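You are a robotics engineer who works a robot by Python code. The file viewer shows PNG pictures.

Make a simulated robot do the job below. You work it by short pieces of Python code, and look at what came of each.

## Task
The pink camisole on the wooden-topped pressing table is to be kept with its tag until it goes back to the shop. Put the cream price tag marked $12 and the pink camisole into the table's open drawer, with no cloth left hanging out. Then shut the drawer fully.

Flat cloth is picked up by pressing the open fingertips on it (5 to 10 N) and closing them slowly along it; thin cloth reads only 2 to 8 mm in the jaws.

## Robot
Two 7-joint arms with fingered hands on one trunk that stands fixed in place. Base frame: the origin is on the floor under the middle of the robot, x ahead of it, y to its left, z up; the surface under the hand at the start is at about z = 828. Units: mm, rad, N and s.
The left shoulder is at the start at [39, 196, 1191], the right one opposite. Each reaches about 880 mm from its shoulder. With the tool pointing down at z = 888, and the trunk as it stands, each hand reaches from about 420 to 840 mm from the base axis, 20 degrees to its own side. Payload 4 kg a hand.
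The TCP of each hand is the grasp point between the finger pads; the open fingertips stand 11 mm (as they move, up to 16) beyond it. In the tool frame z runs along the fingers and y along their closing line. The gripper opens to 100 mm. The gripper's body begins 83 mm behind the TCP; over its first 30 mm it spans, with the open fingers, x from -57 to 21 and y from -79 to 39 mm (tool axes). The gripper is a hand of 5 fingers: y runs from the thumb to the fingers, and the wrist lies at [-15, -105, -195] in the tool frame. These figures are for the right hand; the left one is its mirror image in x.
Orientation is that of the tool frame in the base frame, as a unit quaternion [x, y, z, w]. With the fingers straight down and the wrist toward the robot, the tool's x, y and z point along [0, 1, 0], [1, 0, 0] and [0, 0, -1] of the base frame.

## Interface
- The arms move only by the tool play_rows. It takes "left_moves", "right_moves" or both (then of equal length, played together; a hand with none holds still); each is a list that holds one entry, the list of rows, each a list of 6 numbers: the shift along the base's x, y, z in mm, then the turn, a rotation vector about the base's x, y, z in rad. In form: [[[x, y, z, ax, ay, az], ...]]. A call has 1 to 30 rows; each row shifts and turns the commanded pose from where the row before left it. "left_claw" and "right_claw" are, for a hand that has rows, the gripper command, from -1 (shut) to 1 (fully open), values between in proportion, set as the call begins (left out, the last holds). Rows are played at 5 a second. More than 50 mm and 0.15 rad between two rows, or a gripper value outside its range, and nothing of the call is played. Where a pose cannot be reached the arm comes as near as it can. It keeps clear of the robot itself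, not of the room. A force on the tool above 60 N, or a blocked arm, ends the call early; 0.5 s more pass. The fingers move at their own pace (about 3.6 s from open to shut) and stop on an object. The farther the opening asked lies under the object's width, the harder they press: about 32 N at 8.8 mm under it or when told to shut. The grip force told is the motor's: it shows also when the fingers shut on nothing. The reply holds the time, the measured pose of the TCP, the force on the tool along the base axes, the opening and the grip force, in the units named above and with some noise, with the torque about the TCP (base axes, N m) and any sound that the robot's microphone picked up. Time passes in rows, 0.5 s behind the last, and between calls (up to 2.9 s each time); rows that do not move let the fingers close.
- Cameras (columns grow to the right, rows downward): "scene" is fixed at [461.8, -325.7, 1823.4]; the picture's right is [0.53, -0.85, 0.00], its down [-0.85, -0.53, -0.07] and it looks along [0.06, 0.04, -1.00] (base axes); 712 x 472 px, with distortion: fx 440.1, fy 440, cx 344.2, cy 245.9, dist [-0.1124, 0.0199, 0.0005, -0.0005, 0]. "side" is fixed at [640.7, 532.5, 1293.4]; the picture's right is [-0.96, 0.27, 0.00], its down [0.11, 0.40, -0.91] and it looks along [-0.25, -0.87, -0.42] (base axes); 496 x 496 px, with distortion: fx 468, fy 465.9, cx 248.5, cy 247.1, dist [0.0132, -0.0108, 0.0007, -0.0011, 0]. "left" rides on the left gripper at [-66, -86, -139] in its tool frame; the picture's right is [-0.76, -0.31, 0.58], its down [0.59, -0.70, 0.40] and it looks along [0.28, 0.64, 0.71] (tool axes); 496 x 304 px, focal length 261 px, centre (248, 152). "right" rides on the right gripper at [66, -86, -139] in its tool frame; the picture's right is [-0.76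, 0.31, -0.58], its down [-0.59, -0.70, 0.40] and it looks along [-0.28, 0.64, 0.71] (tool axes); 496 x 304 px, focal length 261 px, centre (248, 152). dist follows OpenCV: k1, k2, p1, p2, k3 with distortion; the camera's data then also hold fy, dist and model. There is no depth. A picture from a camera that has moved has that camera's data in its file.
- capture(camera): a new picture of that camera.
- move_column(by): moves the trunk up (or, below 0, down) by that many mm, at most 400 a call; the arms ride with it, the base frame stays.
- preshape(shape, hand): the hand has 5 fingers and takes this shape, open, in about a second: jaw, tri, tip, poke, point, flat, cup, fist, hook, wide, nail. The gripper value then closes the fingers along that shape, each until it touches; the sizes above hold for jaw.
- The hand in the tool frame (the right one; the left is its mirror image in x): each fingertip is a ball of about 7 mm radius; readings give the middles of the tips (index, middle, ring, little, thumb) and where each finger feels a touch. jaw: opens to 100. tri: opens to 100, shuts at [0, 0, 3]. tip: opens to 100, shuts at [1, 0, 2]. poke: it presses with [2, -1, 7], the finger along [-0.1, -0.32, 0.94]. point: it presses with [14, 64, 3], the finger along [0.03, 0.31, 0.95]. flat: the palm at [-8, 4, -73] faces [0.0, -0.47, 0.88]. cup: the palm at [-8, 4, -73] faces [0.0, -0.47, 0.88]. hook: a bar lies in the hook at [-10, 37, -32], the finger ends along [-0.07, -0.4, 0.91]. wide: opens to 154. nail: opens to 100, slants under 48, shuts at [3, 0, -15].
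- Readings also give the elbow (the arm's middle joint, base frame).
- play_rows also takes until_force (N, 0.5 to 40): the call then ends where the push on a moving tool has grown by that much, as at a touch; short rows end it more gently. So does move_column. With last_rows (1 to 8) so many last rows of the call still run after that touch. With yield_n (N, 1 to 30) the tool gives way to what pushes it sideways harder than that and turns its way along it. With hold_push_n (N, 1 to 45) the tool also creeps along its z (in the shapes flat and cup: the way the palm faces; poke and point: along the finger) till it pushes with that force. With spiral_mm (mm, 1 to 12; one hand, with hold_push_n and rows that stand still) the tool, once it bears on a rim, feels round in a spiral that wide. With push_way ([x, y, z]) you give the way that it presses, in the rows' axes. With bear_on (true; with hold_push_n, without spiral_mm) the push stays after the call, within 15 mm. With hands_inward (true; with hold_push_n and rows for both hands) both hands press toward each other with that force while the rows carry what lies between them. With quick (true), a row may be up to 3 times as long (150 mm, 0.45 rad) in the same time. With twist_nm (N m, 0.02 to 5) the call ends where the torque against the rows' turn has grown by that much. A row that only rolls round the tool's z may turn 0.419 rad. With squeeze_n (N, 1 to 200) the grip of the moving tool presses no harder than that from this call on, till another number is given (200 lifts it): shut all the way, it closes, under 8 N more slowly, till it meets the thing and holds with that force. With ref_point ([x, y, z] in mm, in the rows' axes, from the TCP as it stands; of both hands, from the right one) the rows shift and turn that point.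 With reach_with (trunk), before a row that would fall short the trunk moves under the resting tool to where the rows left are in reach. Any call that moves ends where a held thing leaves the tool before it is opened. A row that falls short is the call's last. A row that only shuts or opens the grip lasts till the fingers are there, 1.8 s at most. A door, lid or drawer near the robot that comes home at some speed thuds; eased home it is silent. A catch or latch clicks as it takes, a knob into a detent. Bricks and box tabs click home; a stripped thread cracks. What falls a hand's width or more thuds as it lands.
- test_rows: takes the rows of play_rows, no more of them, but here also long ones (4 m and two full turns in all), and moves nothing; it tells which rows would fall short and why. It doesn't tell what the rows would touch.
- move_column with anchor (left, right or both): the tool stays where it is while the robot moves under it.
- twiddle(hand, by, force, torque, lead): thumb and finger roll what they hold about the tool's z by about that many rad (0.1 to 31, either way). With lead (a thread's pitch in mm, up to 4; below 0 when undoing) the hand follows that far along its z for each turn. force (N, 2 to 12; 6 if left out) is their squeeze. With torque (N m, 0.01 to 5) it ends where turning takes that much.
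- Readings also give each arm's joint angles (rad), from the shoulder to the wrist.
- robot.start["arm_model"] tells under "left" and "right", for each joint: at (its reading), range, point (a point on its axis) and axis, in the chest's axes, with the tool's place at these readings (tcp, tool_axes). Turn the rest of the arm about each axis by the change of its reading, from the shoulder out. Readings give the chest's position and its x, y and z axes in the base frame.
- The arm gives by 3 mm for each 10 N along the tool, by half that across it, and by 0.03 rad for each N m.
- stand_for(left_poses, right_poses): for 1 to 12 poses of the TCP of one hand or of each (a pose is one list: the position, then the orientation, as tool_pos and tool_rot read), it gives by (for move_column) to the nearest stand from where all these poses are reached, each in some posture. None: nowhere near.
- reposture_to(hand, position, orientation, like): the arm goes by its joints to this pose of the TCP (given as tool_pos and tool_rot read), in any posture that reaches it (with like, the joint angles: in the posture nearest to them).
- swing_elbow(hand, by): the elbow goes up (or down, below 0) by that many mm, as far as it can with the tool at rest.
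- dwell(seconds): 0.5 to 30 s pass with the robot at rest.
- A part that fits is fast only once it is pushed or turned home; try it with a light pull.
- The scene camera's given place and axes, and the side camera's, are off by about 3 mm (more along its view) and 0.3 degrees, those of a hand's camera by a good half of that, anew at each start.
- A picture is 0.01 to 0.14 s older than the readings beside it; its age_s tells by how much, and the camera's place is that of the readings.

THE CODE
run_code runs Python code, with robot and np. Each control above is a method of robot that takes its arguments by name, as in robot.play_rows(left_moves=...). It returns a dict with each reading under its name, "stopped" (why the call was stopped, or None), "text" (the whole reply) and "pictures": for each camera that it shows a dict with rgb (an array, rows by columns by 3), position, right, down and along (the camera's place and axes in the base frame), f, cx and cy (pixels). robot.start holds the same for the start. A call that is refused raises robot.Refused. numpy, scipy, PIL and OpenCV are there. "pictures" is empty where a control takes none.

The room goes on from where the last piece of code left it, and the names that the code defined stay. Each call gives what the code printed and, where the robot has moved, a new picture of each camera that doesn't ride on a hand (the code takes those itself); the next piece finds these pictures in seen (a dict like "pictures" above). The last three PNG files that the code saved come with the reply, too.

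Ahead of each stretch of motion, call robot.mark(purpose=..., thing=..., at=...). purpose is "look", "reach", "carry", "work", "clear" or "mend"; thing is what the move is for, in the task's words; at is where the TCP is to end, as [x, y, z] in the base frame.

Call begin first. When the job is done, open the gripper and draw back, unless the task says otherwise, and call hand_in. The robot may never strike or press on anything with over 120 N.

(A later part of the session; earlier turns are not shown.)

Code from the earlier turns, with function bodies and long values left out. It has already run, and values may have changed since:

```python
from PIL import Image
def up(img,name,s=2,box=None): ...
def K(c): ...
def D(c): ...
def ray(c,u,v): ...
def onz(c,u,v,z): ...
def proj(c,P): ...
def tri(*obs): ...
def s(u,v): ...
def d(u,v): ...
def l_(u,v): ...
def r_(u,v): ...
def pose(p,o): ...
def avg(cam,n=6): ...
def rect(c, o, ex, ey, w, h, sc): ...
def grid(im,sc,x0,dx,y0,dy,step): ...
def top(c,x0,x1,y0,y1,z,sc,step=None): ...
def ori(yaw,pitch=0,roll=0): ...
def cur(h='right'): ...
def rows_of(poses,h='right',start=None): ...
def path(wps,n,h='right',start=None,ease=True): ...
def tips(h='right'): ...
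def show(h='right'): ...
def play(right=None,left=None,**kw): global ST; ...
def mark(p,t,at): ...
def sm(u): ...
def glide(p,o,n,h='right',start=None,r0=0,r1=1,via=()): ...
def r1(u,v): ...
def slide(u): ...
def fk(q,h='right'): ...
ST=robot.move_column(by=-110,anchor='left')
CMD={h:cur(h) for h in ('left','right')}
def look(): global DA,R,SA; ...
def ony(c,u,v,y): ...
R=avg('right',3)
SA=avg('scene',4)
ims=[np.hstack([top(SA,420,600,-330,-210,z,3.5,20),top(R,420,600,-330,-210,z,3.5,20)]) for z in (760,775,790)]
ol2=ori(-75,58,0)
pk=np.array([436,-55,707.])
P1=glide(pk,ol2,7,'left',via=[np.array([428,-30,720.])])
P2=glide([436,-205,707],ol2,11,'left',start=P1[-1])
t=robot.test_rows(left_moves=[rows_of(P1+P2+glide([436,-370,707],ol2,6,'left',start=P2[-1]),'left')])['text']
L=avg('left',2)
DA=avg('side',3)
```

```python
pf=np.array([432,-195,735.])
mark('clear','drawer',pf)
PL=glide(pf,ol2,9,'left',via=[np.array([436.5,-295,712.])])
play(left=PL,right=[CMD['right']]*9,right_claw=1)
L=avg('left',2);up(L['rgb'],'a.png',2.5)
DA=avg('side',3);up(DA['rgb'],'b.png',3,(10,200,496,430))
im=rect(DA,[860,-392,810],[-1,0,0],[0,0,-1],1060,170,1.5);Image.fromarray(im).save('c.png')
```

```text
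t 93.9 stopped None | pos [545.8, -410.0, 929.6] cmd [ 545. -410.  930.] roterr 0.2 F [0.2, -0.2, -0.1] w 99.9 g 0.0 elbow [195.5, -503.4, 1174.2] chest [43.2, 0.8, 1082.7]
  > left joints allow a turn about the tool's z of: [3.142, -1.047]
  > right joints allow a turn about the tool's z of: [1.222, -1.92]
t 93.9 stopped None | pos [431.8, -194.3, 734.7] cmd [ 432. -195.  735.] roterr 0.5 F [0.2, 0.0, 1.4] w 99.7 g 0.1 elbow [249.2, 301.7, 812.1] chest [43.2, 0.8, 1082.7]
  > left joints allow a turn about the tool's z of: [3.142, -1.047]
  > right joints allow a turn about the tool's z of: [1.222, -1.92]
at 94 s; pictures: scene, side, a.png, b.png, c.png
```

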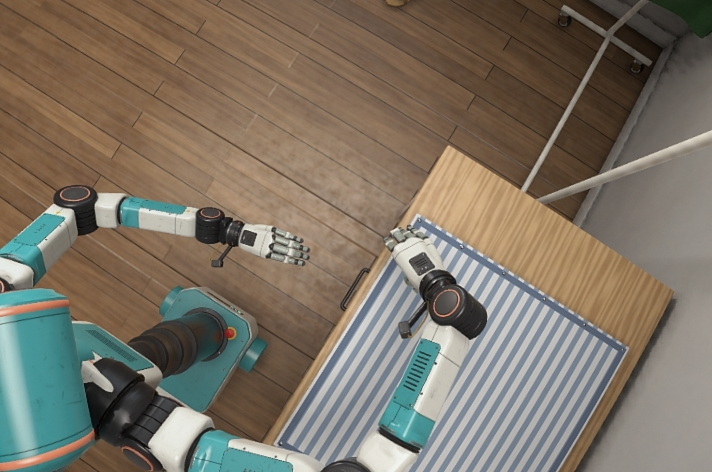

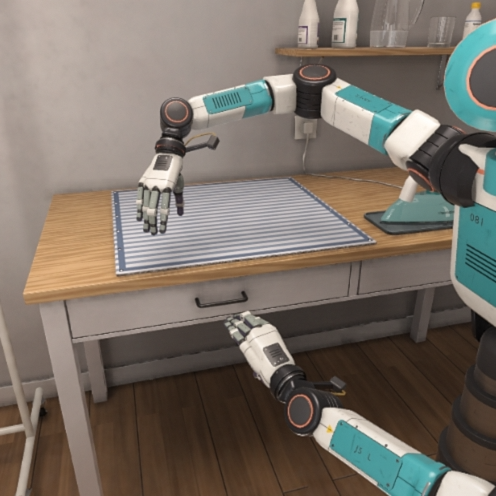

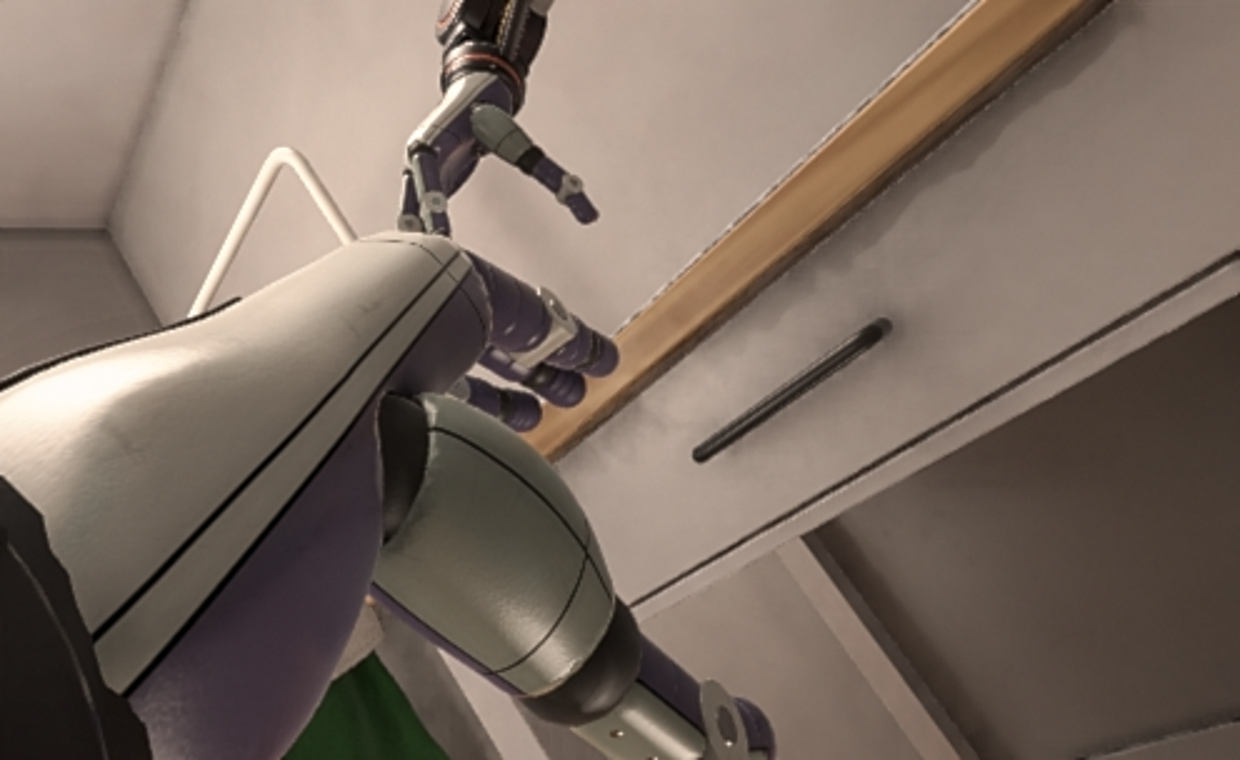

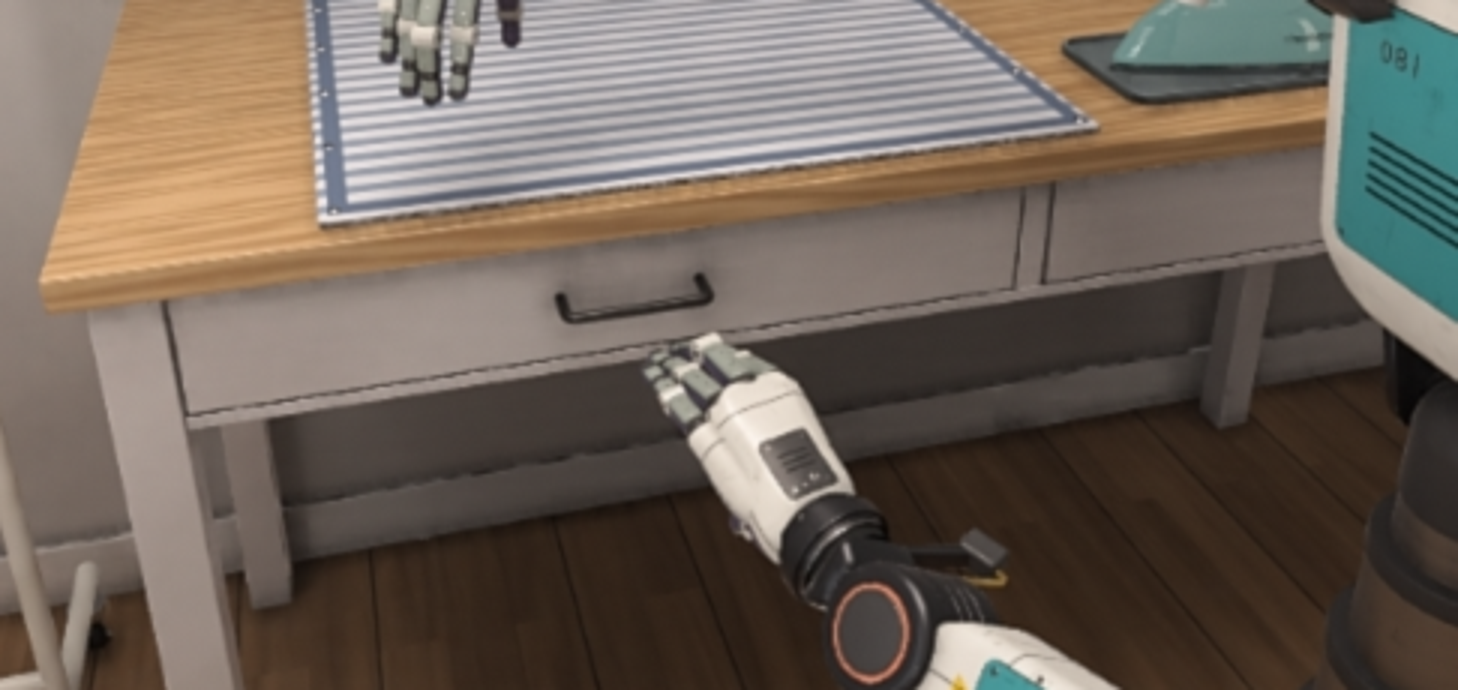

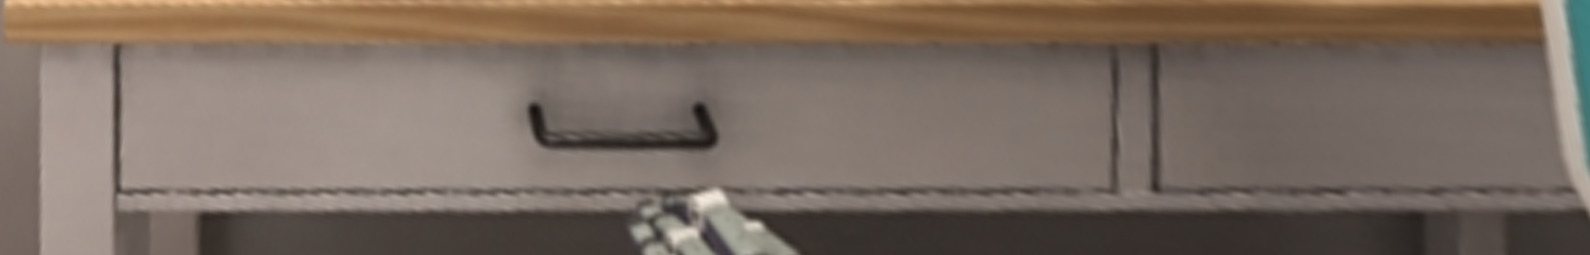

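Request:
hand_in()

```text
Handed in.
```

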